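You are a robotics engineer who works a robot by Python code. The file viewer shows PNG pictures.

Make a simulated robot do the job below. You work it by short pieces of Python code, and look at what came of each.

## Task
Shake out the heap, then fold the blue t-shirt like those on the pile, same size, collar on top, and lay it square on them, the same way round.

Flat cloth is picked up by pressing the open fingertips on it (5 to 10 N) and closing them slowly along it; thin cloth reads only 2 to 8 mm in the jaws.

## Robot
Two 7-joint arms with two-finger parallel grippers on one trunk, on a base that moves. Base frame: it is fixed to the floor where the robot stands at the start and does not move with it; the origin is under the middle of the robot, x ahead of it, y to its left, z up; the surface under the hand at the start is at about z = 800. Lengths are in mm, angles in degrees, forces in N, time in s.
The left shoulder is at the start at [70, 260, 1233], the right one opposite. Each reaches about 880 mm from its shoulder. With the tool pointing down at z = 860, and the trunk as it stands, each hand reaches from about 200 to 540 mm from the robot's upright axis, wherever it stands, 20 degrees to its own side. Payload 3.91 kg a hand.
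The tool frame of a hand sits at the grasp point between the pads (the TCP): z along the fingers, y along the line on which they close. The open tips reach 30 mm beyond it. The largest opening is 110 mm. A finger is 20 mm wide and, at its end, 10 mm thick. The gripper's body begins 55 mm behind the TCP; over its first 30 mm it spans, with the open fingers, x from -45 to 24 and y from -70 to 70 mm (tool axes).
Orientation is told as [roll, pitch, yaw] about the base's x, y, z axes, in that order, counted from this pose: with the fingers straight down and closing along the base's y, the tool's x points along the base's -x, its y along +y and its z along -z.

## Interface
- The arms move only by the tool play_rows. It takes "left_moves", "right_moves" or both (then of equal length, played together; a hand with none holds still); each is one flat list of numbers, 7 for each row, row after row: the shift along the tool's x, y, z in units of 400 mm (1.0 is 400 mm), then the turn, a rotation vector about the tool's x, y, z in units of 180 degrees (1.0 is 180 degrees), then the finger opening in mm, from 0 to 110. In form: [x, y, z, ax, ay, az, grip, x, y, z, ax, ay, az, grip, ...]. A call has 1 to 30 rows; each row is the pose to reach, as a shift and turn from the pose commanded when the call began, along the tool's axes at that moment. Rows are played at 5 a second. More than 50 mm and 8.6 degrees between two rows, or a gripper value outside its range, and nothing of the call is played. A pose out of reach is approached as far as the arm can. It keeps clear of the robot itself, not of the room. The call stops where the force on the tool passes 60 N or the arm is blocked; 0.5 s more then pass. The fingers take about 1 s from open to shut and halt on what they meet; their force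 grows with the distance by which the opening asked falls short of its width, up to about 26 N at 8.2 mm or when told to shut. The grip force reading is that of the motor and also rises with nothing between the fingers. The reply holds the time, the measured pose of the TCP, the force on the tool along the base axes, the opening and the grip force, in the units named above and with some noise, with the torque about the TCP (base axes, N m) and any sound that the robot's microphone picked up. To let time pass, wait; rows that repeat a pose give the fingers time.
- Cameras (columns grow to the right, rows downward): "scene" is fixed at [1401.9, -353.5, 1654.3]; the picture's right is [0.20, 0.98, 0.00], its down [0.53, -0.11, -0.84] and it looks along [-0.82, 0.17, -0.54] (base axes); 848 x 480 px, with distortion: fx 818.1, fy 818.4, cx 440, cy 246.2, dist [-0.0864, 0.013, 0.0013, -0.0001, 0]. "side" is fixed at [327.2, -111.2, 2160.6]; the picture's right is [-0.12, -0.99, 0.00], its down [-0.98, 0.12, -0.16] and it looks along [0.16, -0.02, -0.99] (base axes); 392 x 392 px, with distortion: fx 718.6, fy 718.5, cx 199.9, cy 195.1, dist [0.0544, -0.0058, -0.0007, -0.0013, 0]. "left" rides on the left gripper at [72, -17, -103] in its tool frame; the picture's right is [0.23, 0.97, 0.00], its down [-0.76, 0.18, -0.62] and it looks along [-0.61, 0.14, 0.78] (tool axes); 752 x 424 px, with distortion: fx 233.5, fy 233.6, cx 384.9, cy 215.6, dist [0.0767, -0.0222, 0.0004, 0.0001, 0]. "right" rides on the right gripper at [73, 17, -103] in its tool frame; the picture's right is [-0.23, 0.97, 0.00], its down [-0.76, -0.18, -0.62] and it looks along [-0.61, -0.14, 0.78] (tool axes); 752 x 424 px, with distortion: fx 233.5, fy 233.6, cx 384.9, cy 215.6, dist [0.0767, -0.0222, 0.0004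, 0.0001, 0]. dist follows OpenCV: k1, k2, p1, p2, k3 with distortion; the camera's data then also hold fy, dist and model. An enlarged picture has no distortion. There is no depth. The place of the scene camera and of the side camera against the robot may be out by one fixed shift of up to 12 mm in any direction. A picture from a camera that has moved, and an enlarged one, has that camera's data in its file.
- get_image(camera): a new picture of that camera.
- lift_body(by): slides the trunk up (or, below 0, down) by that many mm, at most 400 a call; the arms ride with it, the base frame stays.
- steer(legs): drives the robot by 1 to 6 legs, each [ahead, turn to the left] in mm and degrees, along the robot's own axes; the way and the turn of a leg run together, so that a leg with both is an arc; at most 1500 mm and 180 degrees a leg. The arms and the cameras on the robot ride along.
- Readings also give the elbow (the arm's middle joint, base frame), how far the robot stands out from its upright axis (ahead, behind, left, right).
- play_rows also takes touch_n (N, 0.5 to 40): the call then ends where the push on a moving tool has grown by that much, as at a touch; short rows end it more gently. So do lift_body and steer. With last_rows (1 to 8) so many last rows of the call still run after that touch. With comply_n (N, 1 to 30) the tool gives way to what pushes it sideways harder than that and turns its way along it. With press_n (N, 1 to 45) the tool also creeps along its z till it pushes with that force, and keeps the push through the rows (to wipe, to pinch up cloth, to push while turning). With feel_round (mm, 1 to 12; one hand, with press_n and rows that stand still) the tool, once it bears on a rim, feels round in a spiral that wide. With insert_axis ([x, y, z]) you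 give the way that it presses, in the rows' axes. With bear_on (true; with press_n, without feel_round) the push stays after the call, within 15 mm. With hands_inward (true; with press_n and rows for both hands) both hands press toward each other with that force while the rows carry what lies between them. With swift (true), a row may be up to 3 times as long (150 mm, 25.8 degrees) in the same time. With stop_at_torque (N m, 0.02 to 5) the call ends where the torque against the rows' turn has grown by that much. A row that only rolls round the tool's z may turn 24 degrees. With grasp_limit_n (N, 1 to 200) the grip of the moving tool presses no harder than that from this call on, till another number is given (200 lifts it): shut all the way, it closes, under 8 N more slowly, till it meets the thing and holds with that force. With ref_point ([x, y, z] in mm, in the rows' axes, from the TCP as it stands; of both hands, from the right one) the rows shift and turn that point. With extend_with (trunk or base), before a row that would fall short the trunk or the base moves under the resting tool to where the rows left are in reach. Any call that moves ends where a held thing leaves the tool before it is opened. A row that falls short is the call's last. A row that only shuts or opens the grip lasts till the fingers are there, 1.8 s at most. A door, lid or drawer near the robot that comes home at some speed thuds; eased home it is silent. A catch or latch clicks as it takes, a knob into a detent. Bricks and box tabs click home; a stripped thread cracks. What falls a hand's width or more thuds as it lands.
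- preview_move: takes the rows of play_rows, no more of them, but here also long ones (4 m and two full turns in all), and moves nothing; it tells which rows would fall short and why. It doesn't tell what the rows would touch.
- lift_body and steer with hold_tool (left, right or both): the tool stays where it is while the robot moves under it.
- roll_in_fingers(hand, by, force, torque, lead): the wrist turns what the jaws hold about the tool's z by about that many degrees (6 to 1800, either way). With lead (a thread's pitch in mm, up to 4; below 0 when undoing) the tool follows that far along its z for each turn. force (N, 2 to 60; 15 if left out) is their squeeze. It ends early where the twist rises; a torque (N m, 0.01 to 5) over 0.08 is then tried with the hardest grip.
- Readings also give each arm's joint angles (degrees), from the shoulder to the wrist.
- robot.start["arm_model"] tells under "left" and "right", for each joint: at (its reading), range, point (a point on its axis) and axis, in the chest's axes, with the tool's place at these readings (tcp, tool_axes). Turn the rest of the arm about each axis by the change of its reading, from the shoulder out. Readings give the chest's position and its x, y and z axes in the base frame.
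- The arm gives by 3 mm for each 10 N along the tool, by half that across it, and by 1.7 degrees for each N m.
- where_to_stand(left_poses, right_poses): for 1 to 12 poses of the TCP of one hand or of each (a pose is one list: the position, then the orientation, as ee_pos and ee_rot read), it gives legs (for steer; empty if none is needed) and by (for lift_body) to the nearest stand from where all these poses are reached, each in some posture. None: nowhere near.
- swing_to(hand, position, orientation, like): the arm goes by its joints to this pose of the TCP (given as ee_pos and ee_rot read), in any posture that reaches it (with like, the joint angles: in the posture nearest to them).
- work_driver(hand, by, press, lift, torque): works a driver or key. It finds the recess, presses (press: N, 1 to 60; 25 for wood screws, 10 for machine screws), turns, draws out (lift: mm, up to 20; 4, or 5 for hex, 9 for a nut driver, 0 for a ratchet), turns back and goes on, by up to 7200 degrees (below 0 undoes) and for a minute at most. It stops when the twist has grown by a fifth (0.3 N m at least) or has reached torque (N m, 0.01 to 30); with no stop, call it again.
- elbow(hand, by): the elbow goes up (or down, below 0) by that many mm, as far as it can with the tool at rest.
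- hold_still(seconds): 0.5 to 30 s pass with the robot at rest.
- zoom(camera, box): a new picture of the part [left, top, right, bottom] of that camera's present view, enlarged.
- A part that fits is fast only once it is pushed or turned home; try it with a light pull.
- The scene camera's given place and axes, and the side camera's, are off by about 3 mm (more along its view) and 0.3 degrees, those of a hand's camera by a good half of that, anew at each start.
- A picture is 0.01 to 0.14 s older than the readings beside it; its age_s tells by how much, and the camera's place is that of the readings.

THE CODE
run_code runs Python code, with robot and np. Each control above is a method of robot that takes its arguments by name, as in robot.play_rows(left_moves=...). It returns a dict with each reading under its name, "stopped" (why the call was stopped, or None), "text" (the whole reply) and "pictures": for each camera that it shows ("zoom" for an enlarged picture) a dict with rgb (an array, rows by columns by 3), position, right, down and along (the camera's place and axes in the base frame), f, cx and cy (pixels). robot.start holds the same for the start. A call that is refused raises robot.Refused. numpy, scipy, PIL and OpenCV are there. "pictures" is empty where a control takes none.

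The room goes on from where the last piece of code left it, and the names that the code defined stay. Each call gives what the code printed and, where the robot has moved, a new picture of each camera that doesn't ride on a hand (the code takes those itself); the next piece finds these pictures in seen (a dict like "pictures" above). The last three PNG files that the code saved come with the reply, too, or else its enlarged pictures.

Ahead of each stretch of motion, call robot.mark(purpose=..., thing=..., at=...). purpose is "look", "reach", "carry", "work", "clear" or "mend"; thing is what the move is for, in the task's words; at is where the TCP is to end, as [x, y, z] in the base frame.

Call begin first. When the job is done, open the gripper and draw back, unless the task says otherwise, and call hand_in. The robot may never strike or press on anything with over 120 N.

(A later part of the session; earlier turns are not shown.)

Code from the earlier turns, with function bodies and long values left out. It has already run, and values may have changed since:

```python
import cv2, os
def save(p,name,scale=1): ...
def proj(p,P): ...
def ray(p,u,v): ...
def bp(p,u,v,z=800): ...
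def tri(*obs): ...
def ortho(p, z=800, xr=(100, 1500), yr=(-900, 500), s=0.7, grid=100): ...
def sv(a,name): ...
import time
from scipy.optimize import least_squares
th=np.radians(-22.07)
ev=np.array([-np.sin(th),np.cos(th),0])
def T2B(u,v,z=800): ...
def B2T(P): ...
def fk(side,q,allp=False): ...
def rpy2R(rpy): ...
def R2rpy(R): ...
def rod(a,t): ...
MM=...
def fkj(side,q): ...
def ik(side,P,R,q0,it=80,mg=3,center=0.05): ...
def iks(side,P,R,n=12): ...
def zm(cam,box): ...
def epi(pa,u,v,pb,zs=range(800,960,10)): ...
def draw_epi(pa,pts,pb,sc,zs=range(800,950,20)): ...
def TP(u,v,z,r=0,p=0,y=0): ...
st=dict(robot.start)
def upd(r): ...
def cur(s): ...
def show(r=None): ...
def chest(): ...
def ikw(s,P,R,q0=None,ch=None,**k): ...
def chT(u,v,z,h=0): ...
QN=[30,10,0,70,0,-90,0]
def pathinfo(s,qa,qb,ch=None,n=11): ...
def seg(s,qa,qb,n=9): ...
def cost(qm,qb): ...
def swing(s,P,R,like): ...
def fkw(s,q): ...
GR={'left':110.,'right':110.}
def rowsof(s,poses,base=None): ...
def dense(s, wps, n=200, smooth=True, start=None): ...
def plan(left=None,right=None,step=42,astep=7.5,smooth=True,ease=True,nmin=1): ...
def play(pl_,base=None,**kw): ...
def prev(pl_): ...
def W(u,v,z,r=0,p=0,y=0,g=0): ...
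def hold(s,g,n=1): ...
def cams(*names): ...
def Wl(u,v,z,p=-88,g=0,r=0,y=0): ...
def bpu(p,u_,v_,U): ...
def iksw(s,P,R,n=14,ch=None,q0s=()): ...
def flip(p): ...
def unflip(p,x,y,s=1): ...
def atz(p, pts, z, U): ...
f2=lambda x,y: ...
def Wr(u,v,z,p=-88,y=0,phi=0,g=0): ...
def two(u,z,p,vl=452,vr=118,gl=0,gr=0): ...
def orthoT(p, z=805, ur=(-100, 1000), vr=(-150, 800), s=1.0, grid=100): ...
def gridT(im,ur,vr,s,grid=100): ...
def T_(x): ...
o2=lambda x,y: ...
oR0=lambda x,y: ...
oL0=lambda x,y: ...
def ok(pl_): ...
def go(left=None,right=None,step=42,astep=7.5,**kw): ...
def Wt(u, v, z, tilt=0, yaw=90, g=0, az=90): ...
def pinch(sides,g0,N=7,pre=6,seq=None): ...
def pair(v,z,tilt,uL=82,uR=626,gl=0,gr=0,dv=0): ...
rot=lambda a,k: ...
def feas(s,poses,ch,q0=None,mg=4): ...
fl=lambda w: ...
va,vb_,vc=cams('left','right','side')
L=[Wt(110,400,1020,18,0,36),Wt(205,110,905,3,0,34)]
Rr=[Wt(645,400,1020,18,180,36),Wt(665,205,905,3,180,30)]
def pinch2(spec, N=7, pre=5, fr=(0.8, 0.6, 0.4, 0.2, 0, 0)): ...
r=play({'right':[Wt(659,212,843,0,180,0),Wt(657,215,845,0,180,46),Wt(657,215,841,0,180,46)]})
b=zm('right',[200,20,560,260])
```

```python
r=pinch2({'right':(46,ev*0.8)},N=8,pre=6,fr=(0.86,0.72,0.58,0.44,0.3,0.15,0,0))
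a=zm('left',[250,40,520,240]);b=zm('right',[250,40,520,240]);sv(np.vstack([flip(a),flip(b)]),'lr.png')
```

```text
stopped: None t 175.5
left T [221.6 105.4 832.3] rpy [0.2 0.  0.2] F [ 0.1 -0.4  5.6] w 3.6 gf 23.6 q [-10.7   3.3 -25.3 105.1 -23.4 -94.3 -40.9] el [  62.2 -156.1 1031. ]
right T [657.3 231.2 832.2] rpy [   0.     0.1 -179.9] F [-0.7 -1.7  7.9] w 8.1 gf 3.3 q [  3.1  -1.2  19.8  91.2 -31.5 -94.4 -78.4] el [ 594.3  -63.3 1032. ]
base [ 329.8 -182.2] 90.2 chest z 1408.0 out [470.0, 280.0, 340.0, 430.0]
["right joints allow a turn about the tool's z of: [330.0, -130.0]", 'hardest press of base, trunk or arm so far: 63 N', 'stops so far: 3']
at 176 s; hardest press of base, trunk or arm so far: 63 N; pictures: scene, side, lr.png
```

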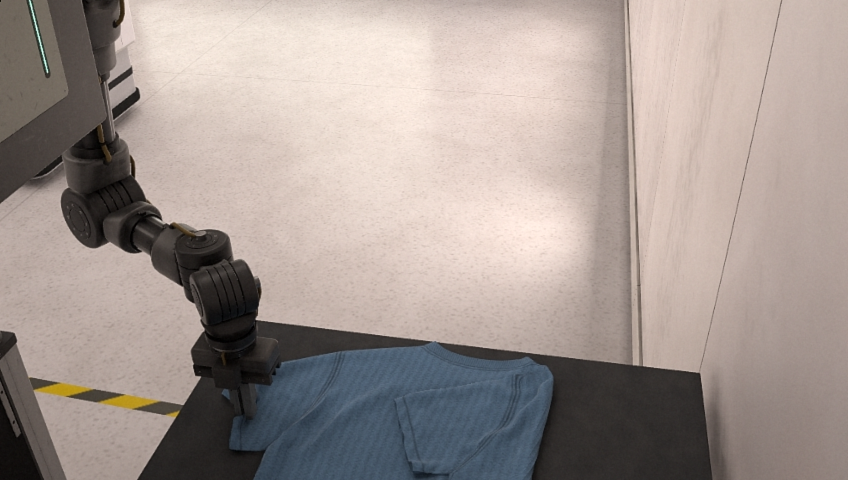

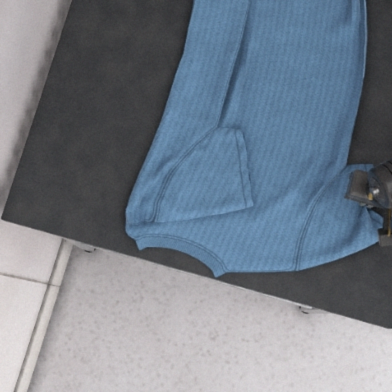

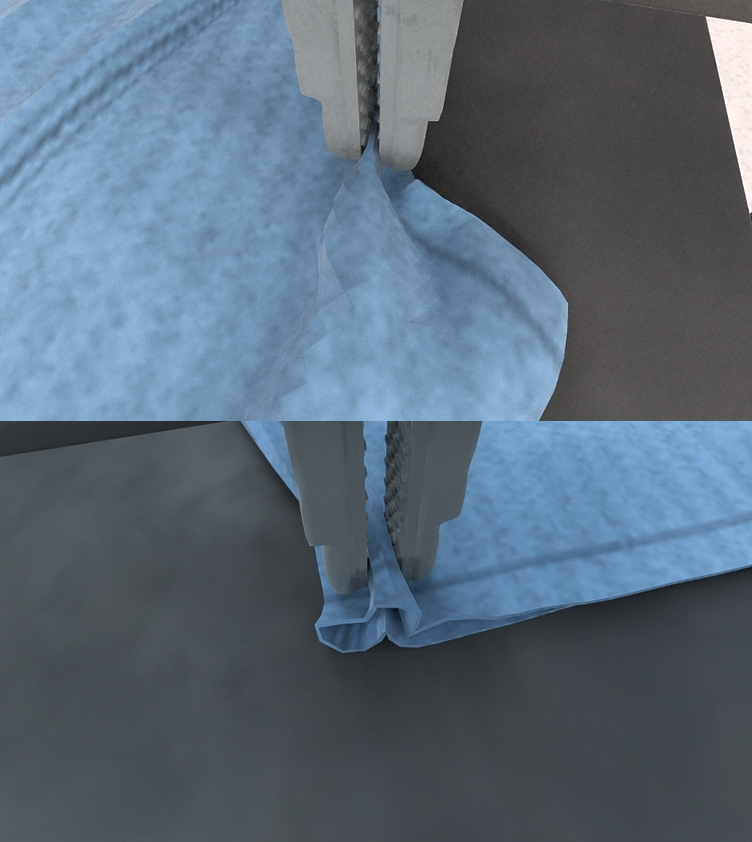

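```python
robot.mark(purpose='work',thing='blue t-shirt: fold the second side over',at=list(T2B(220,406,850)))
L=[];Rr=[]
for t in np.linspace(0,1,9)[1:]:
    a=t*np.pi
    L.append(Wt(221-3*t,255.5-150.5*np.cos(a),833+128*np.sin(a)+20*t,14*np.sin(a)+4*t,0))
    Rr.append(Wt(657+2*t,269-38*np.cos(a),833+30*np.sin(a)+20*t,-14*t,180))
r=go(L,Rr,step=30)
a,b,c=cams('left','right','side');sv(np.vstack([flip(a),flip(b)]),'lr.png')
sv(orthoT(c,z=810,ur=(-50,700),vr=(-50,750),s=1.2),'o.png')
sv(np.hstack([orthoT(a,z=810,ur=(100,400),vr=(150,600),s=1.8,grid=50),orthoT(b,z=810,ur=(480,780),vr=(150,600),s=1.8,grid=50)]),'o2.png')
```

```text
16 rows: every row is in reach
stopped: None t 179.2
left T [218.9 406.5 849.1] rpy [ 3.8  0.  -0.1] F [ 0.  -0.1 -0.2] w 3.5 gf 24.1 q [ 32.1  -5.1 -16.4  51.5 -18.7 -79.5 -54.8] el [ 114.2  112.1 1105. ]
right T [659.5 307.5 849.6] rpy [ 14.1  -0.3 180. ] F [0.1 0.1 0.2] w 3.5 gf 21.6 q [  21.8    2.7   15.5   67.2  -27.9 -104.3  -77.1] el [ 617.6   55.1 1069. ]
base [ 329.8 -182.2] 90.2 chest z 1408.0 out [640.0, 280.0, 320.0, 430.0]
["left joints allow a turn about the tool's z of: [240.0, -90.0]", "right joints allow a turn about the tool's z of: [60.0, -140.0]", 'hardest press of base, trunk or arm so far: 63 N', 'stops so far: 3']
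at 179 s; hardest press of base, trunk or arm so far: 63 N; pictures: scene, side, lr.png, o.png, o2.png
```

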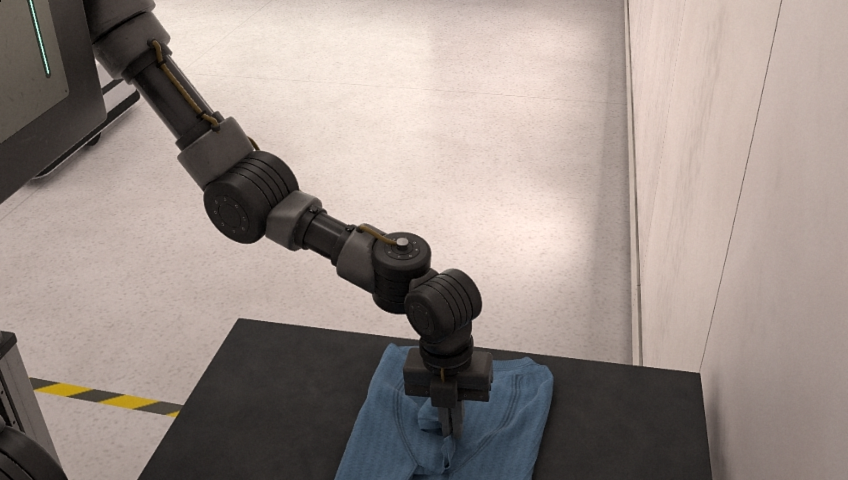

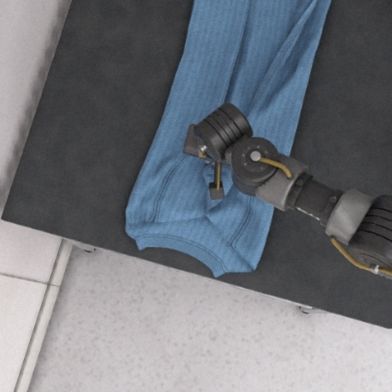

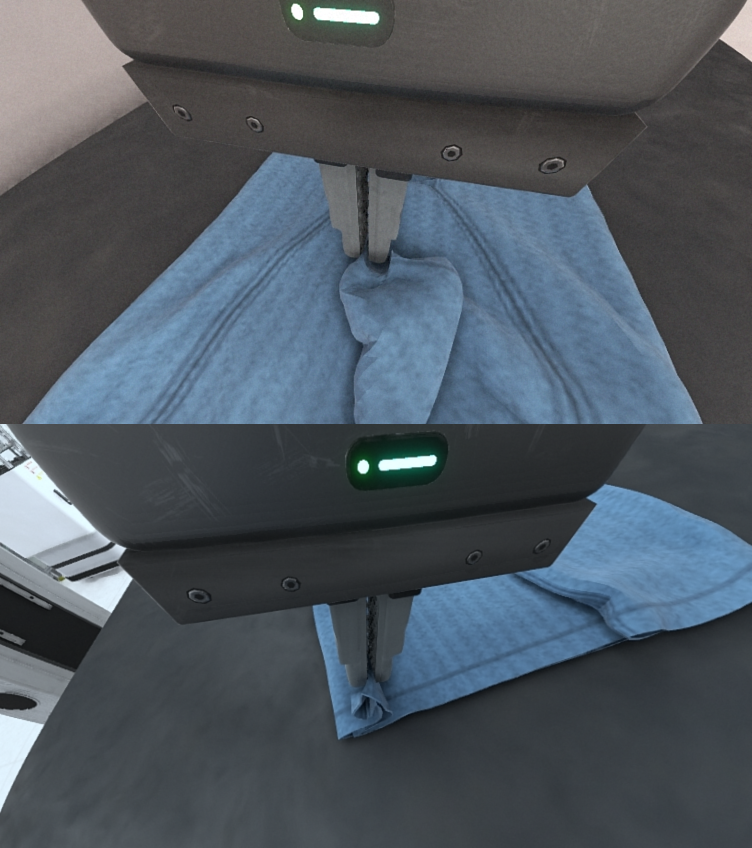

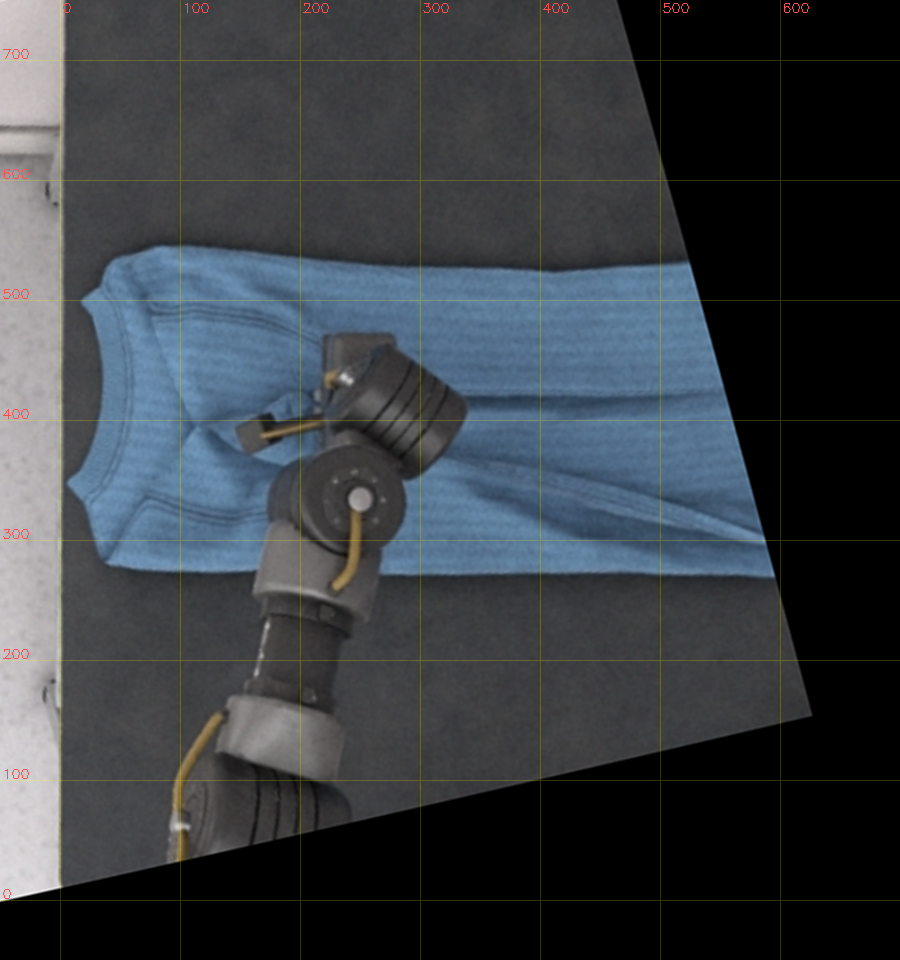

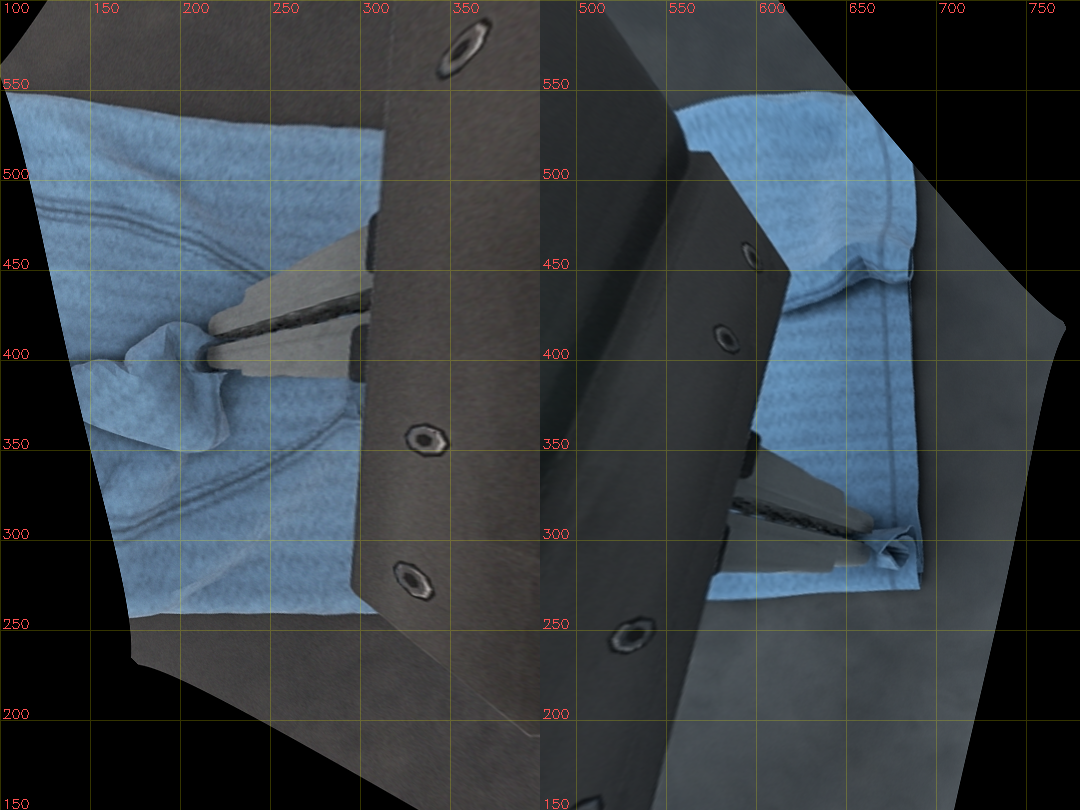

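```python
robot.mark(purpose='clear',thing='blue t-shirt',at=list(T2B(200,440,960)))
p={'left':[Wt(219,412,850,4,0,14),Wt(219,420,851,4,0,30),Wt(219,428,852,4,0,34),Wt(217,445,855,6,0,34),Wt(214,460,865,9,0,34),Wt(210,465,895,13,0,34),Wt(200,460,930,16,0,34),Wt(195,455,950,18,0,34)],
   'right':[Wt(659.5,313,850,-13,180,14),Wt(659.5,321,850,-12,180,30),Wt(659.5,329,850,-10,180,34),Wt(659.5,345,852,-7,180,34),Wt(659.5,358,862,-2,180,34),Wt(660,365,890,4,180,34),Wt(660,368,925,10,180,34),Wt(660,370,945,13,180,34)]}
if ok(p):
    r=play(p);show(r)
a,b,c=cams('left','right','side');sv(np.vstack([flip(a),flip(b)]),'lr.png')
sv(orthoT(c,z=810,ur=(-50,700),vr=(-50,750),s=1.2),'o.png')
sv(np.hstack([orthoT(a,z=810,ur=(100,400),vr=(150,600),s=1.8,grid=50),orthoT(b,z=810,ur=(430,730),vr=(150,600),s=1.8,grid=50)]),'o2.png')
```

```text
8 rows: every row is in reach
stopped: None t 181.4
left T [194.6 455.4 949.6] rpy [17.9  0.2 -0.2] F [ 0.1 -0.7 -0.7] w 34.3 gf 0.0 q [ 31.4  -1.5 -15.5  71.3 -21.7 -84.3 -53.2] el [  89.4  109.6 1101. ]
right T [659.5 370.1 944.6] rpy [-12.7   0.3 180. ] F [-0.5  0.1  0.2] w 34.1 gf 0.0 q [ 19.6  -1.3  20.2  90.3 -32.2 -97.2 -78.2] el [ 594.4   40.3 1061. ]
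base [ 329.8 -182.2] 90.2 chest z 1407.9 out [680.0, 280.0, 320.0, 430.0]
["left joints allow a turn about the tool's z of: [250.0, -150.0]", "right joints allow a turn about the tool's z of: [330.0, -130.0]", 'hardest press of base, trunk or arm so far: 63 N', 'stops so far: 3']
at 182 s; hardest press of base, trunk or arm so far: 63 N; pictures: scene, side, lr.png, o.png, o2.png
```

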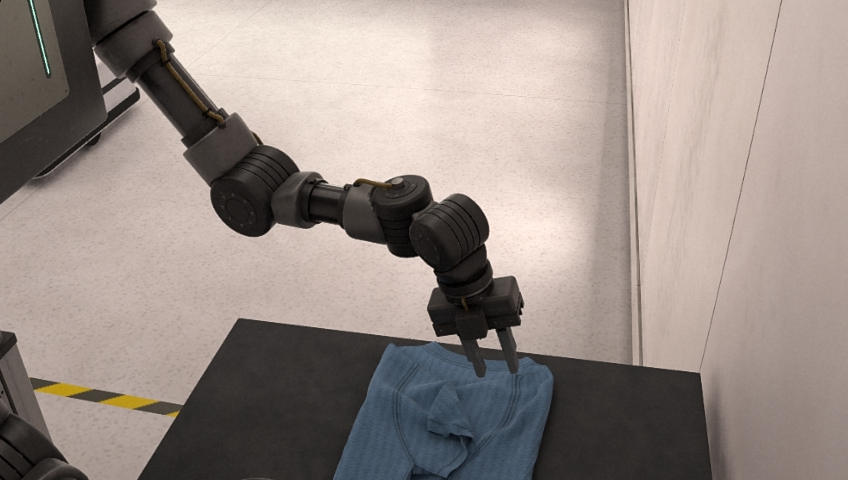

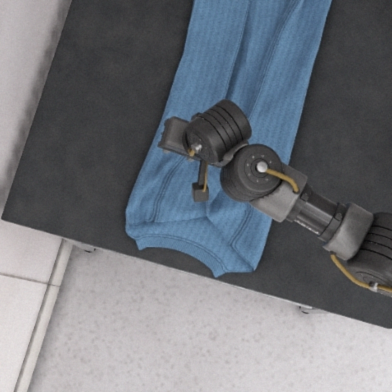

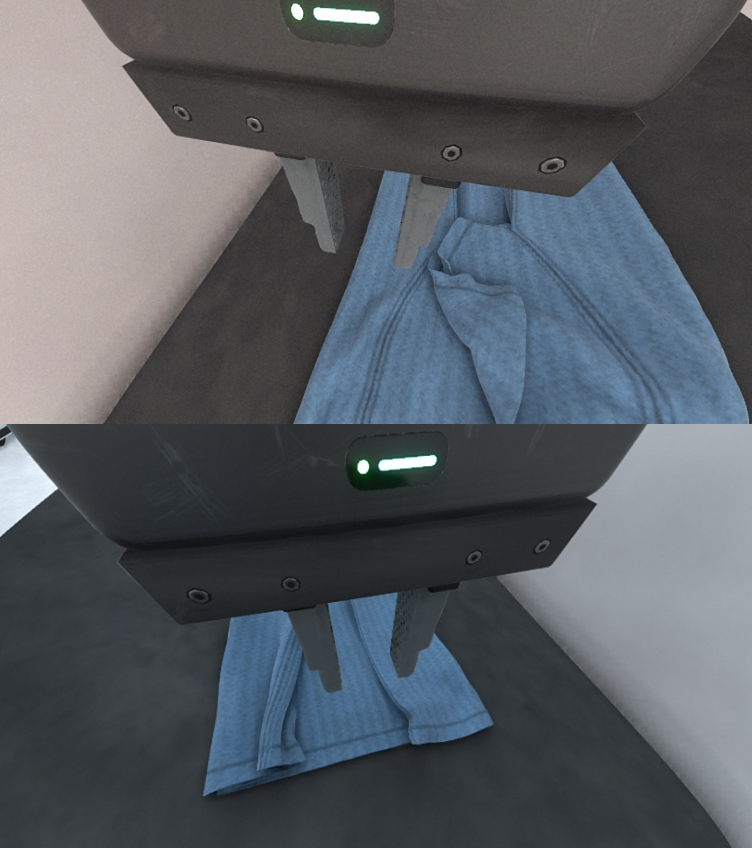

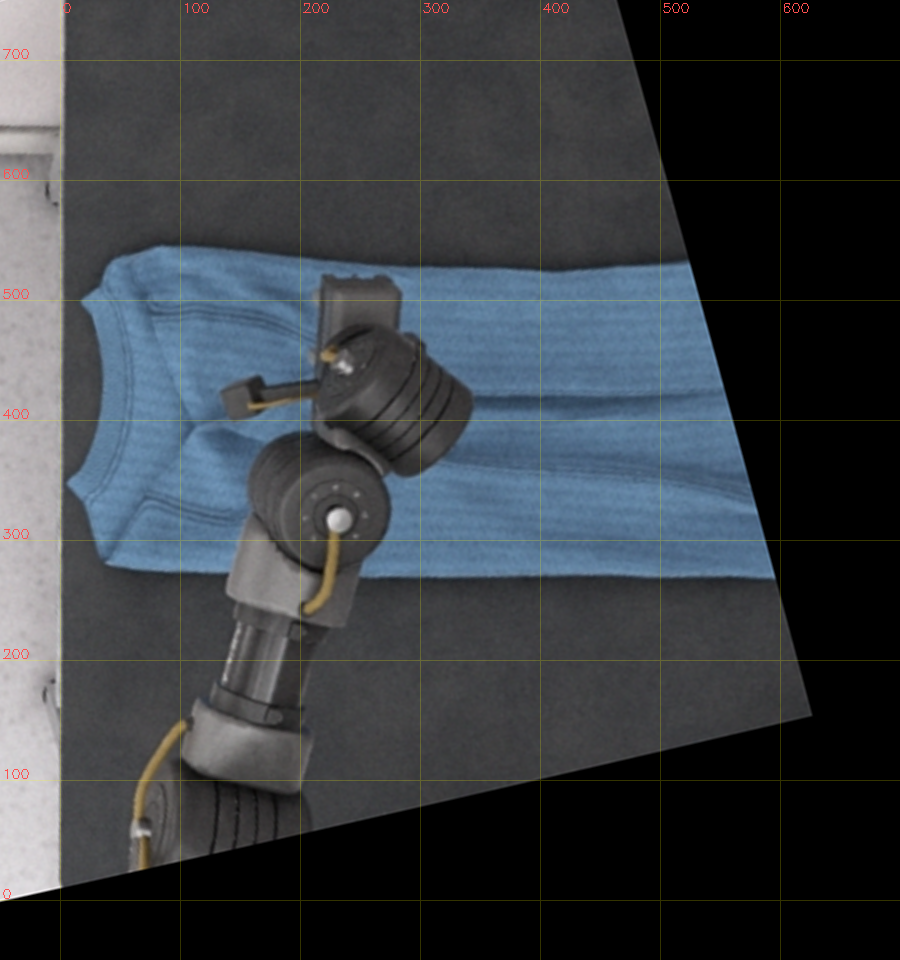

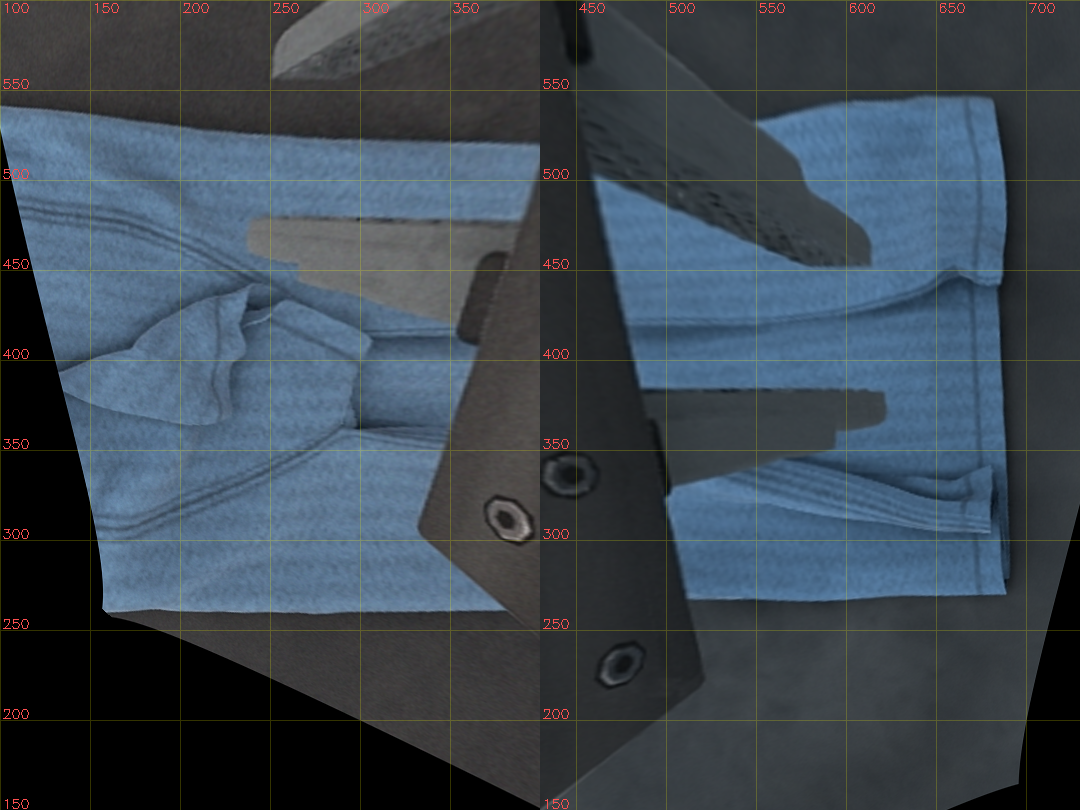

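```python
def ik2(s,P,R,ch,q0,mg=5,w=0.02):
    c,Rc=ch;Pc=Rc.T@(P-c);Rr=Rc.T@R;m=MM[s];lo=m['rg'][:,0]+mg;hi=m['rg'][:,1]-mg
    q0=np.clip(np.array(q0,float),lo+.1,hi-.1);qp=np.array([40,20,-35,80,0,-50,0.]);ww=w*np.array([.3,1,.6,.1,1,.5,.1])
    def f(q):
        p,r,_,_,_=fkj(s,q);return np.r_[p-Pc,cv2.Rodrigues(r@Rr.T)[0].ravel()*200,ww*(q-qp)]
    def J(q): return np.vstack([np.radians(fkj(s,q)[4]),np.diag(ww)])
    res=least_squares(f,q0,J,bounds=(lo,hi),max_nfev=60);q=res.x
    p,r,pts,_,_=fkj(s,q)
    return q,np.linalg.norm(res.fun[:6]),np.vstack([pts[[1,3,4,5,6]],p-55*r[:,2],p+25*r[:,2]])@Rc.T+c
def ikb(s,P,R,ch,q0):
    best=None
    for q in(q0,QN,[40,30,-55,90,0,-40,40]):
        o=ik2(s,P,R,ch,q)
        if best is None or o[1]<best[1]-1:best=o
        if best[1]<2:break
    return best
RAD=np.array([60,60,58,58,55,55,15.])
def samp(pts):
    t=np.linspace(0,1,6)[:-1,None];X=np.vstack([pts[i]*(1-t)+pts[i+1]*t for i in range(len(pts)-1)]);r=np.concatenate([RAD[i]*(1-t[:,0])+RAD[i+1]*t[:,0] for i in range(len(pts)-1)]);return X,r
def clear(a,b):
    A,ra=samp(a);B,rb=samp(b);return (np.linalg.norm(A[:,None]-B[None],axis=2)-ra[:,None]-rb[None]).min()
def evalp(ch,prs,verbose=False):
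    qL,qR=QN,QN;out=[]
    for l,r_ in prs:
        qL,eL,pL=ikb('left',l[0],l[1],ch,qL);qR,eR,pR=ikb('right',r_[0],r_[1],ch,qR);c=clear(pL,pR);out.append((round(eL),round(eR),round(c)))
        if verbose:print('  ',out[-1],qL,qR,B2T(pL[1]),B2T(pR[1]))
    return out
vn,vf=295,520
pick=lambda t:(Wt(70,vn,833,t/2,90),Wt(80,vf,833,t,90))
top=(Wt(50,vn,1230,55,90,az=140),Wt(60,vf,1230,55,90,az=140))
mid=(Wt(60,vn,1110,35,90,az=150),Wt(70,vf,1110,35,90,az=150))
plc=lambda t,az=170:(Wt(365,vn,860,t,90,az=az),Wt(355,vf,860,t,90,az=az))
cp=lambda t:(Wt(350,vn,838,t/2,90),Wt(350,vf,838,t,90))
t0=time.time()
for ub,vb in[(330,-182),(400,-160),(450,-160)]:
  for h in(95,110,125,140):
    for cz in(1300,1408):
        print(ub,vb,h,cz,evalp(chT(ub,vb,cz,h),[pick(30),top,mid,plc(40),plc(25),cp(25)]))
print(time.time()-t0)
```

```text
330 -182 95 1300 [(0, 92, 44), (107, 0, 101), (108, 31, 134), (40, 0, 64), (16, 0, 43), (0, 0, 44)]
330 -182 95 1408 [(0, 130, 53), (74, 0, 111), (64, 38, 101), (44, 25, 27), (20, 24, 7), (0, 10, -7)]
330 -182 110 1300 [(0, 24, 35), (93, 0, 95), (91, 0, 98), (87, 0, -102), (70, 0, -65), (21, 0, 5)]
330 -182 110 1408 [(0, 70, 35), (62, 0, 87), (46, 0, 60), (98, 0, 4), (77, 0, 3), (19, 0, 21)]
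330 -182 125 1300 [(0, 0, 42), (60, 0, 39), (61, 0, 28), (141, 0, -57), (124, 0, -47), (71, 0, 45)]
330 -182 125 1408 [(0, 19, 35), (31, 0, 34), (16, 0, 12), (147, 0, -6), (127, 0, -23), (74, 0, 84)]
330 -182 140 1300 [(22, 0, 66), (27, 0, 38), (46, 4, 38), (188, 0, 209), (170, 0, 210), (119, 0, 173)]
330 -182 140 1408 [(39, 0, 84), (3, 0, 6), (28, 0, 15), (191, 0, 45), (171, 0, 6), (124, 0, 100)]
400 -160 95 1300 [(0, 130, 76), (93, 32, 85), (88, 64, 117), (58, 0, 63), (39, 0, 61), (0, 0, 50)]
400 -160 95 1408 [(0, 164, 89), (54, 30, 95), (51, 70, 99), (0, 22, 18), (0, 24, 6), (0, 19, 4)]
400 -160 110 1300 [(0, 57, 46), (80, 0, 100), (83, 0, 115), (40, 0, 69), (19, 0, 100), (0, 0, 65)]
400 -160 110 1408 [(0, 99, 52), (47, 0, 95), (37, 0, 102), (49, 0, 58), (29, 0, 14), (0, 0, 16)]
400 -160 125 1300 [(0, 0, 38), (51, 0, 69), (57, 0, 58), (91, 0, -104), (76, 0, -56), (33, 0, 40)]
400 -160 125 1408 [(0, 46, 44), (20, 0, 75), (12, 0, 46), (99, 0, -36), (81, 0, -40), (30, 0, 44)]
400 -160 140 1300 [(0, 0, 49), (13, 0, 49), (21, 0, 41), (140, 0, -50), (125, 0, -45), (80, 0, 70)]
400 -160 140 1408 [(19, 0, 64), (0, 0, 44), (0, 0, 26), (145, 0, 2), (127, 0, -40), (82, 0, 106)]
450 -160 95 1300 [(0, 165, 100), (73, 69, 95), (76, 97, 120), (64, 0, 69), (42, 0, 39), (0, 0, 17)]
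450 -160 95 1408 [(0, 199, 108), (34, 69, 101), (38, 105, 99), (0, 34, 20), (0, 38, 7), (0, 40, 21)]
450 -160 110 1300 [(0, 90, 58), (64, 0, 99), (71, 21, 109), (26, 0, 95), (12, 0, 92), (0, 0, 65)]
450 -160 110 1408 [(0, 130, 72), (30, 0, 92), (25, 26, 101), (22, 0, 67), (3, 0, 57), (0, 0, 49)]
450 -160 125 1300 [(0, 30, 43), (36, 0, 80), (45, 0, 71), (63, 0, -109), (50, 0, -54), (12, 0, 34)]
450 -160 125 1408 [(0, 75, 50), (4, 0, 82), (0, 0, 62), (74, 0, -34), (57, 0, -24), (11, 0, 25)]
450 -160 140 1300 [(0, 0, 49), (0, 0, 59), (8, 0, 48), (115, 0, -73), (103, 0, -45), (64, 0, 76)]
450 -160 140 1408 [(20, 25, 64), (0, 0, 66), (0, 0, 45), (123, 0, -16), (106, 0, -44), (65, 0, 100)]
7.0989367961883545
at 182 s; hardest press of base, trunk or arm so far: 63 N; pictures: none, as the robot has not moved
```

```python
def prs(u,z,tilt=0,yaw=(0,0),az=0,vn=295,vf=520): return (Wt(u,vf,z,tilt,yaw[0],az=az),Wt(u,vn,z,tilt,yaw[1],az=az))
t0=time.time()
for ub,vb,h in[(-250,-50,30),(-250,50,25),(-245,150,20),(-240,200,15),(-240,250,10),(-150,-200,45),(50,-260,60)]:
  for cz in(1300,1408):
    ch=chT(ub,vb,cz,h)
    Y=(90,90)
    print(ub,vb,h,cz,evalp(ch,[prs(72,833,0,Y),prs(72,833,40,(0,0)),prs(60,1230,60,Y,az=h),prs(60,1230,90,Y,az=h),prs(70,1110,45,Y,az=h),prs(365,860,0,Y),prs(365,860,25,Y),prs(350,838,0,Y)]))
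print('Y at long side')
for ub,vb,h in[(330,-182,60),(330,-160,50),(330,-182,70)]:
  for cz in(1300,1408):
    ch=chT(ub,vb,cz,h);Y=(90,90)
    print(ub,vb,h,cz,evalp(ch,[prs(655,833,25,Y,az=90),prs(700,1230,70,Y,az=h),prs(700,1110,45,Y,az=h),prs(400,860,30,Y,az=20),prs(420,838,20,Y,az=90)]))
print(time.time()-t0)
```

```text
-250 -50 30 1300 [(0, 32, 76), (0, 7, 117), (8, 65, 67), (0, 59, 90), (1, 40, 54), (77, 28, 109), (33, 2, 83), (73, 28, 110)]
-250 -50 30 1408 [(0, 23, 85), (0, 29, 139), (0, 39, 37), (0, 42, 111), (0, 0, 25), (112, 63, 124), (75, 40, 110), (111, 66, 126)]
-250 50 25 1300 [(4, 0, 83), (0, 0, 109), (65, 98, 106), (67, 65, 147), (21, 69, 111), (34, 0, 99), (0, 0, 106), (30, 0, 99)]
-250 50 25 1408 [(0, 0, 78), (0, 0, 109), (43, 70, 56), (18, 21, 108), (0, 28, 81), (70, 27, 116), (28, 0, 95), (69, 29, 117)]
-245 150 20 1300 [(12, 7, 104), (0, 9, 114), (131, 119, 91), (115, 50, 97), (80, 78, 118), (0, 0, 108), (0, 0, 108), (0, 0, 108)]
-245 150 20 1408 [(0, 0, 95), (0, 0, 109), (104, 71, 120), (55, 0, 103), (32, 47, 118), (34, 0, 107), (0, 0, 109), (33, 0, 107)]
-240 200 15 1300 [(14, 11, 112), (0, 9, 115), (169, 139, 74), (134, 49, 76), (115, 94, 107), (0, 0, 108), (0, 0, 109), (0, 0, 108)]
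-240 200 15 1408 [(0, 0, 103), (0, 0, 109), (134, 66, 4), (70, 0, 109), (61, 45, 112), (11, 0, 108), (0, 0, 109), (10, 0, 108)]
-240 250 10 1300 [(14, 13, 117), (0, 3, 97), (193, 131, -95), (142, 52, 36), (138, 102, 121), (0, 0, 109), (0, 0, 109), (0, 0, 109)]
-240 250 10 1408 [(0, 0, 109), (0, 0, 108), (140, 65, -28), (77, 0, 106), (77, 46, 84), (0, 0, 109), (0, 0, 109), (0, 0, 109)]
-150 -200 45 1300 [(0, 60, 84), (0, 76, -27), (0, 32, 17), (0, 20, 59), (0, 20, 100), (122, 32, 87), (87, 20, 64), (119, 35, 89)]
-150 -200 45 1408 [(20, 72, 117), (0, 97, 131), (0, 12, -27), (0, 28, 71), (0, 4, -11), (158, 68, 106), (128, 56, 90), (157, 73, 108)]
50 -260 60 1300 [(0, 95, 87), (0, 140, 46), (0, 78, -1), (0, 68, 64), (0, 67, 115), (96, 0, 33), (68, 4, 16), (95, 2, 34)]
50 -260 60 1408 [(35, 107, 115), (35, 156, 127), (0, 61, -48), (0, 77, 70), (0, 50, -30), (131, 26, 57), (108, 33, 42), (133, 34, 63)]
Y at long side
330 -182 60 1300 [(35, 0, 67), (0, 0, 26), (0, 0, 59), (0, 41, -74), (0, 0, 26)]
330 -182 60 1408 [(79, 0, 74), (0, 0, 26), (0, 0, 64), (0, 52, 116), (0, 0, 58)]
330 -160 50 1300 [(0, 0, 77), (0, 0, 46), (0, 0, 62), (0, 68, -71), (0, 14, 39)]
330 -160 50 1408 [(35, 0, 78), (0, 0, 46), (0, 0, 72), (0, 75, 133), (0, 16, 88)]
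330 -182 70 1300 [(74, 0, 71), (0, 0, 10), (18, 0, 53), (0, 0, 48), (0, 0, 49)]
330 -182 70 1408 [(115, 0, 77), (0, 0, 10), (26, 0, 55), (0, 15, 47), (3, 0, 44)]
8.876283884048462
at 182 s; hardest press of base, trunk or arm so far: 63 N; pictures: none, as the robot has not moved
```

```python
k1=zm('right',[440,30,570,200]);sv(cv2.resize(flip(k1),None,fx=1.6,fy=1.6,interpolation=cv2.INTER_CUBIC),'a.png')
k2=zm('scene',[340,325,570,480]);save(k2,'b.png',1.6)
k3=zm('side',[110,170,280,300]);sv(orthoT(k3,z=808,ur=(-10,200),vr=(240,570),s=3,grid=20),'o.png')
```

```text
at 182 s; hardest press of base, trunk or arm so far: 63 N; pictures: a.png, b.png, o.png
```

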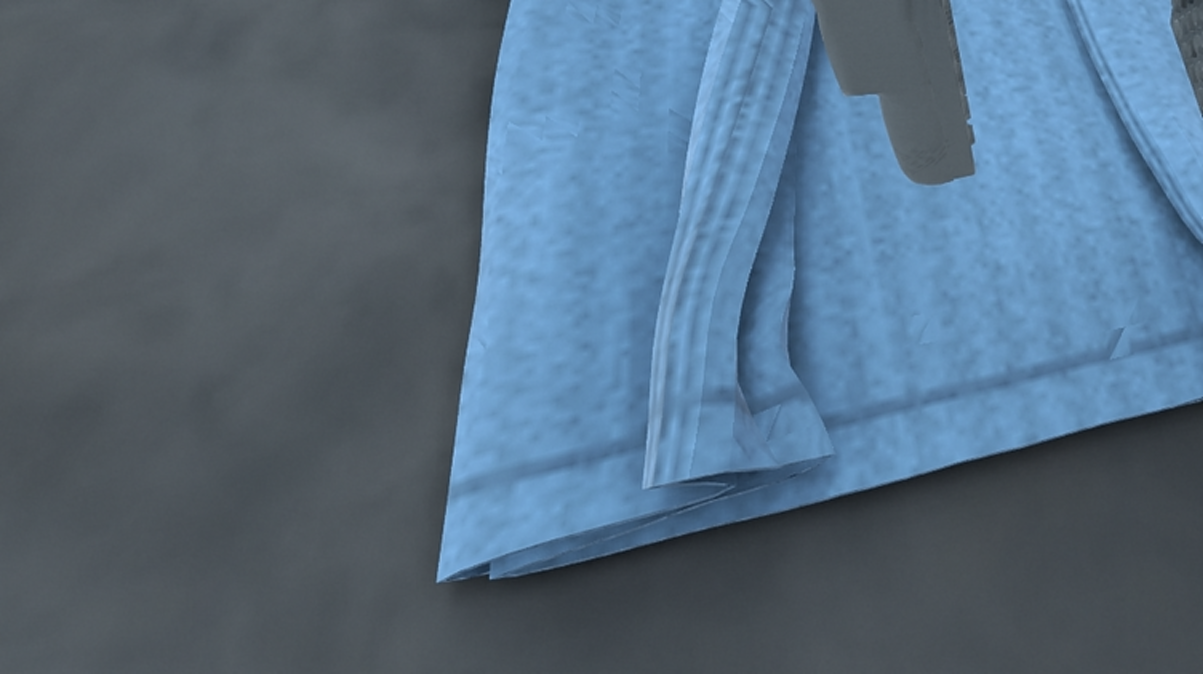

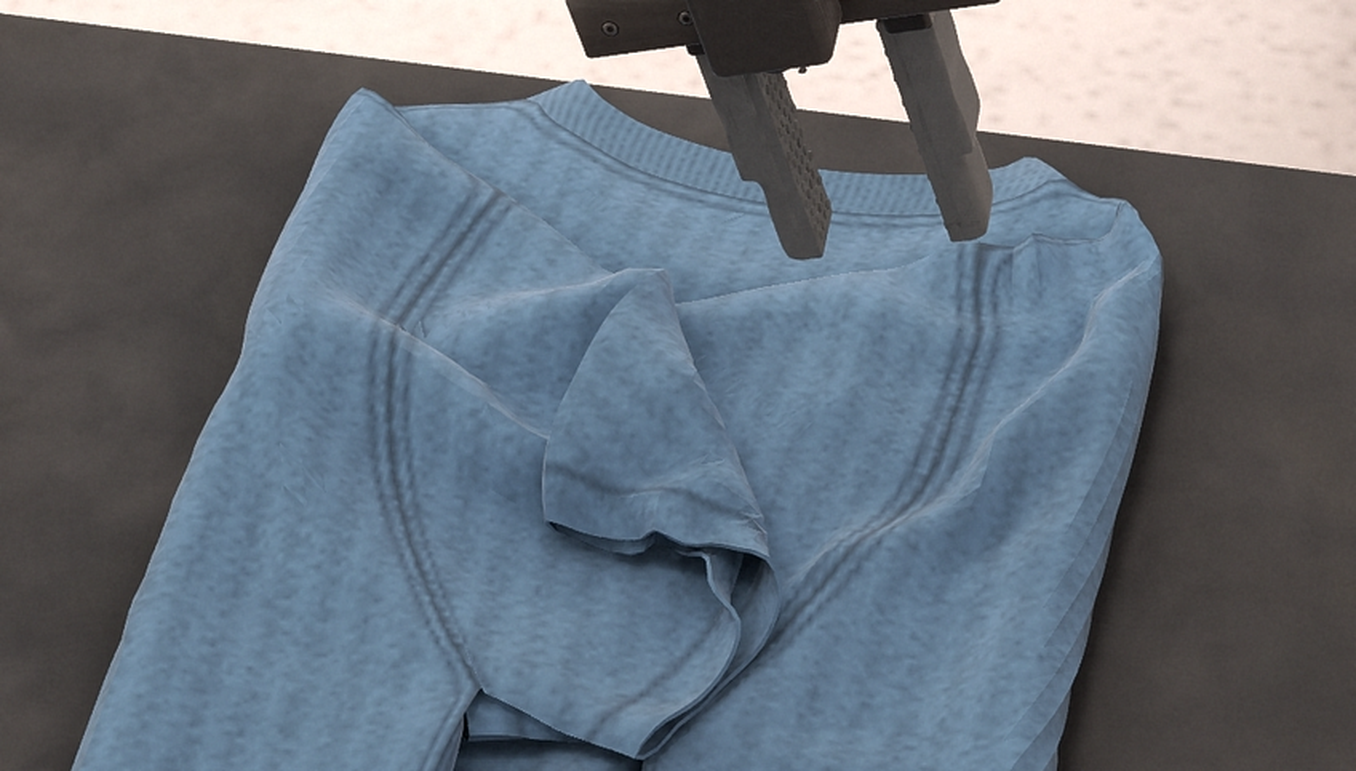

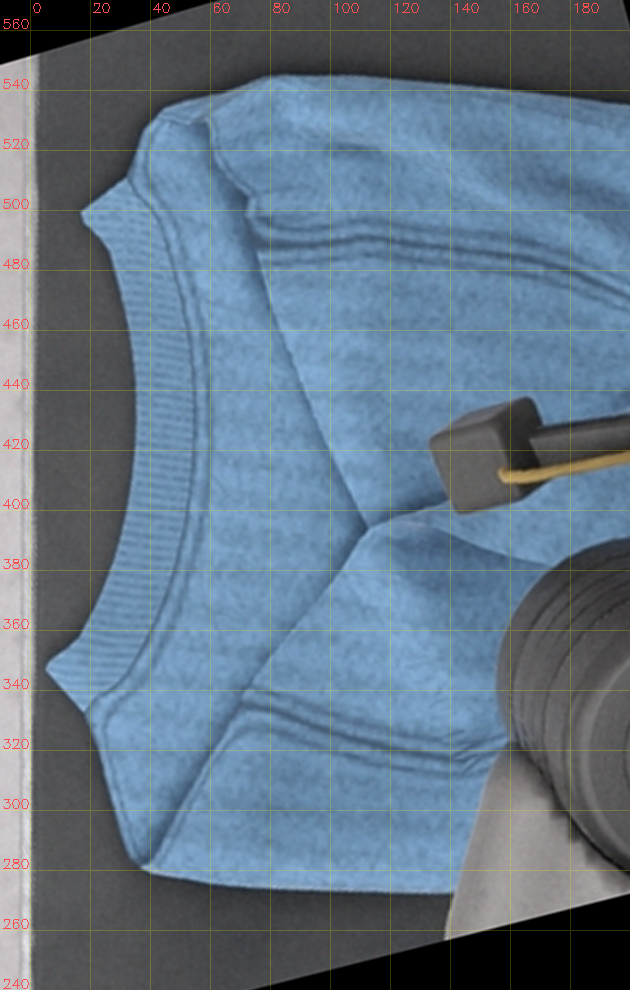

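```python
def best_tilt(ch,u,vn,vf,z,sign,far='left',yaws=((0,0),(0,180),(180,180),(180,0))):
    res=[]
    for s,v in(('left',vf if far=='left' else vn),('right',vn if far=='left' else vf)):
        b=(-99,None,None)
        for y in(0,180):
            q=QN
            for t in(0,15,30,45,60):
                P,R,_=Wt(u,v,z,t*sign,y,az=0);q2,e,pts=ikb(s,P,R,ch,q)
                if e<2:
                    q=q2
                    if t>b[0]:b=(t,y,pts)
                elif t>=30:break
        res.append(b)
    c=round(clear(res[0][2],res[1][2])) if res[0][2] is not None and res[1][2] is not None else None
    return [r[:2] for r in res],c
t0=time.time()
print('final place, backward tilt')
for ub,vb,h in[(850,-150,20),(900,-150,35),(1000,-150,45),(1000,-270,50),(1100,-270,65),(1200,-270,80)]:
    print(ub,vb,h,best_tilt(chT(ub,vb,1420,h),1235,55,280,895,-1))
print('X place short end')
for ub,vb,h,cz in[(-240,200,12,1420),(-240,200,12,1330),(-240,150,15,1380)]:
  for u in(240,310):
    print(ub,vb,h,cz,u,best_tilt(chT(ub,vb,cz,h),u,295,520,860,-1))
print(time.time()-t0)
```

```text
final place, backward tilt
850 -150 20 ([(45, 0), (30, 180)], 87)
900 -150 35 ([(30, 0), (60, 180)], 106)
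1000 -150 45 ([(0, 0), (60, 180)], 122)
1000 -270 50 ([(30, 0), (60, 180)], 117)
1100 -270 65 ([(30, 0), (60, 180)], 117)
1200 -270 80 ([(30, 0), (60, 180)], 113)
X place short end
-240 200 12 1420 240 ([(30, 0), (30, 0)], 109)
-240 200 12 1420 310 ([(0, 0), (0, 0)], 109)
-240 200 12 1330 240 ([(45, 0), (45, 180)], 104)
-240 200 12 1330 310 ([(15, 0), (30, 0)], 115)
-240 150 15 1380 240 ([(30, 0), (30, 0)], 108)
-240 150 15 1380 310 ([(0, 0), (15, 0)], 115)
3.437819242477417
at 182 s; hardest press of base, trunk or arm so far: 63 N; pictures: none, as the robot has not moved
```

```python
def prv(u,z,t,vn=298,vf=520,yl=0,yr=180,az=0): return (Wt(u,vf,z,t,yl,az=az),Wt(u,vn,z,t,yr,az=az))
t0=time.time()
for ub,vb,h in[(400,-145,55),(400,-145,65),(450,-145,65),(450,-145,75),(500,-145,75),(350,-145,55),(330,-145,50)]:
  for yr in(0,180):
    out=[]
    for cz,pp in[(1200,prv(660,833,0,yr=yr)),(1280,prv(660,833,0,yr=yr)),(1280,prv(880,1220,50,yr=yr,az=30)),(1280,prv(880,1100,30,yr=yr,az=30)),(1280,prv(575,850,50,yr=yr)),(1400,prv(575,850,50,yr=yr)),(1280,prv(575,838,35,yr=yr))]:
        out+=evalp(chT(ub,vb,cz,h),[pp])
    print(ub,vb,h,yr,out)
print(time.time()-t0)
# column front
print(B2T(bp(seen['scene'],14,333,1000)),[B2T(bpu(seen['scene'],14,333,U)*0+bp(seen['scene'],14,333,z)) for U,z in((0,900),(0,950))])
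```

```text
400 -145 55 0 [(0, 27, 38), (0, 0, 43), (0, 43, 97), (11, 38, 89), (0, 41, 103), (0, 55, 121), (0, 18, -78)]
400 -145 55 180 [(0, 0, 36), (0, 0, 43), (0, 43, 97), (11, 0, 75), (0, 41, 103), (0, 55, 121), (0, 18, -78)]
400 -145 65 0 [(7, 44, 62), (26, 0, 43), (26, 63, 99), (67, 57, 94), (0, 47, 66), (2, 20, 47), (0, 28, -46)]
400 -145 65 180 [(7, 0, 38), (26, 0, 43), (26, 63, 99), (67, 0, 82), (0, 47, 66), (2, 20, 47), (0, 28, -46)]
450 -145 65 0 [(0, 43, 42), (2, 0, 39), (0, 80, 104), (33, 69, 101), (0, 54, 70), (0, 43, 71), (0, 26, -83)]
450 -145 65 180 [(0, 0, 28), (2, 0, 39), (0, 80, 104), (33, 0, 88), (0, 54, 70), (0, 43, 71), (0, 26, -83)]
450 -145 75 0 [(27, 55, 100), (40, 10, 67), (43, 94, 105), (84, 82, 101), (0, 71, 57), (19, 9, 28), (0, 51, -24)]
450 -145 75 180 [(27, 0, 69), (40, 0, 56), (43, 94, 105), (84, 0, 87), (0, 71, 57), (19, 9, 28), (0, 51, -24)]
500 -145 75 0 [(0, 53, 57), (14, 8, 41), (9, 105, 128), (52, 93, 105), (0, 70, 56), (8, 34, 38), (0, 45, -68)]
500 -145 75 180 [(0, 0, 28), (14, 0, 23), (9, 103, 126), (52, 0, 68), (0, 70, 56), (8, 34, 38), (0, 45, -68)]
350 -145 55 0 [(0, 25, 58), (17, 0, 51), (8, 25, 94), (46, 24, 91), (0, 21, 71), (0, 36, 90), (0, 0, -65)]
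350 -145 55 180 [(0, 0, 50), (17, 0, 51), (8, 25, 94), (46, 0, 86), (0, 21, 71), (0, 36, 90), (0, 0, -65)]
330 -145 50 0 [(0, 13, 52), (11, 1, 54), (0, 5, 82), (37, 4, 72), (0, 21, 81), (0, 46, 120), (0, 8, -61)]
330 -145 50 180 [(0, 0, 50), (11, 1, 54), (0, 5, 82), (37, 0, 71), (0, 21, 81), (0, 46, 120), (0, 8, -61)]
5.670145034790039
[ 320.8 -152.2 1000. ] [array([ 214.4, -257.4,  900. ]), array([ 267.6, -204.8,  950. ])]
at 182 s; hardest press of base, trunk or arm so far: 63 N; pictures: none, as the robot has not moved
```

```python
def simlegs(legs):
    x,y,h=st['robot x, y, heading'];u,v=B2T([x,y,0])[:2];h=np.radians(h)-th;out=[]
    for d,t in legs:
        for k in range(50):
            h+=np.radians(t)/100;u+=d/50*np.cos(h);v+=d/50*np.sin(h);h+=np.radians(t)/100;out.append((u,v))
        print('leg end',round(u),round(v),round(np.degrees(h),1))
    o=np.array(out);print('min dist to leg',np.linalg.norm(o-[45,45],axis=1).min().round())
legs=[[-385,-90.2],[-1035,-92],[0,92]]
simlegs(legs)
ch=chT(-560,245,1408,0)
for pp in[prv(48,835,45,305,514,0,0),prv(40,930,45,305,514,0,0),prv(50,1030,35,320,500,0,0),prv(40,1030,15,320,500,0,0)]:evalp(ch,[pp],True)
robot.mark(purpose='reach',thing='blue t-shirt: both shoulders, for the cross fold',at=list(T2B(50,305,835)))
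r=upd(robot.steer(legs=legs));show(r)
```

```text
leg end 85 -428 -0.0
leg end -559 240 -92.0
leg end -559 240 -0.0
min dist to leg 369.0
   (0, 0, 93) [ 15.1  17.6 -29.   71.4   0.9 -37.1  33. ] [ 38.  -14.3 -79.7  32.3  13.2 -44.4  70.5] [-368.9  605.4 1062.5] [-264.5  108.  1128.7]
   (0, 0, 93) [ 13.1  21.6 -24.2  92.1  -6.7 -54.2  37.2] [ 43.2  -2.8 -81.2  65.1   5.8 -67.5  75.8] [-381.7  632.6 1067.3] [-229.1   34.4 1136.9]
   (0, 0, 64) [ 18.2   0.3  -1.6 101.7   1.6 -84.9  -0. ] [ 41.1  -8.5 -55.4  73.6  -1.8 -84.   57.7] [-342.8  506.7 1058.2] [-233.6   66.4 1140.4]
   (0, 0, 64) [  26.9    1.3   -4.1   93.4    7.9 -105.3   -3.9] [ 58.9 -16.9 -41.3  41.5 -75.2 -71.9 115.5] [-291.6  511.6 1084.6] [-173.2  114.6 1244.2]
stopped: None t 194.9
left T [ 67.3 374.6 949.2] rpy [ 17.8   0.1 -91. ] F [-1.   0.3 -0.2] w 34.3 gf 0.1 q [ 31.5  -1.5 -15.4  71.1 -21.8 -84.3 -53.1] el [-276.4  484.7 1101. ]
right T [-24.3 -88.6 944.4] rpy [-12.7   0.3  89.2] F [0.4 0.1 0.9] w 34.1 gf 0.1 q [ 19.6  -1.2  20.2  90.3 -32.2 -97.3 -78.1] el [-352.7  -18.9 1061. ]
base [-573.6  242.4] -0.9 chest z 1407.9 out [680.0, 280.0, 320.0, 430.0]
['hardest press of base, trunk or arm so far: 63 N', 'stops so far: 3', 'cut short: leg 1, 2']
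at 195 s; hardest press of base, trunk or arm so far: 63 N; pictures: scene, side
```

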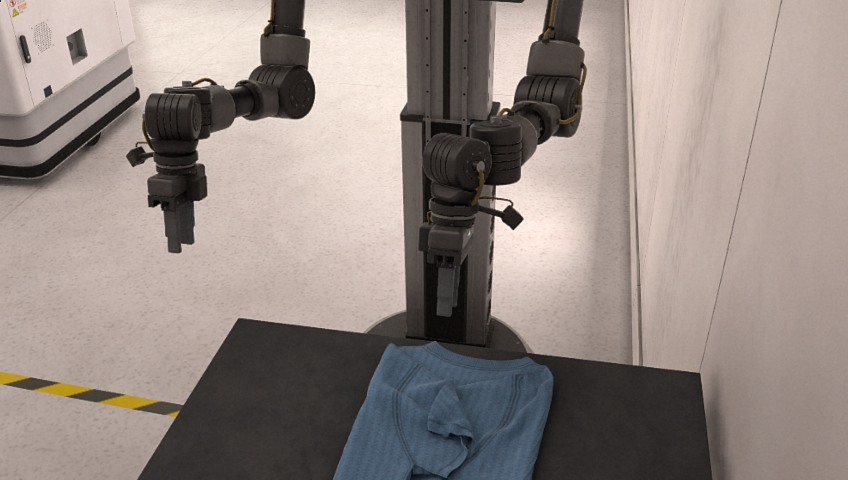

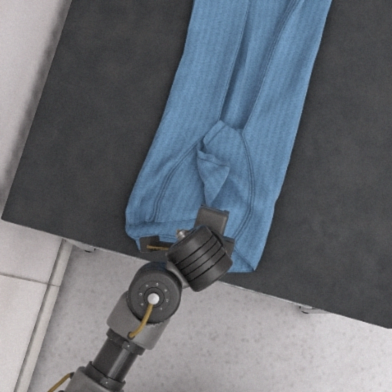

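```python
def Wu(u,v,z,t,g=0,y=0): return Wt(u,v,z,t,y,g,az=0)
r=go([Wu(45,510,915,17,44)],[Wu(35,305,915,17,44)])
a,b=cams('left','right');sv(np.vstack([flip(a),flip(b)]),'lr.png')
za_=zm('left',[170,0,600,240]);zb_=zm('right',[170,0,600,240])
sv(np.hstack([orthoT(za_,z=808,ur=(-10,170),vr=(240,570),s=3,grid=20),orthoT(zb_,z=808,ur=(-10,170),vr=(240,570),s=3,grid=20)]),'o.png')
```

```text
14 rows: every row is in reach
stopped: None t 199.8
left T [ 44.8 510.5 914.9] rpy [  0.1 -17.1   0.1] F [-0.7 -0.2 -0.3] w 43.3 gf 0.0 q [ 23.5  -1.2   0.7  76.5  13.4 -82.7 -12.9] el [-319.9  496.2 1074. ]
right T [ 34.7 305.3 915.3] rpy [ -0.2 -17.1   0.3] F [0.5 0.2 0.6] w 43.2 gf 0.1 q [ 41.9 -15.9 -41.5  43.6 -17.1 -71.6  58.9] el [-247.8  105.6 1157. ]
base [-573.6  242.4] -0.9 chest z 1408.3 out [640.0, 280.0, 330.0, 330.0]
["left joints allow a turn about the tool's z of: [320.0, -110.0]", "right joints allow a turn about the tool's z of: [0.0, -200.0]", 'hardest press of base, trunk or arm so far: 63 N', 'stops so far: 3']
at 200 s; hardest press of base, trunk or arm so far: 63 N; pictures: scene, side, lr.png, o.png
```

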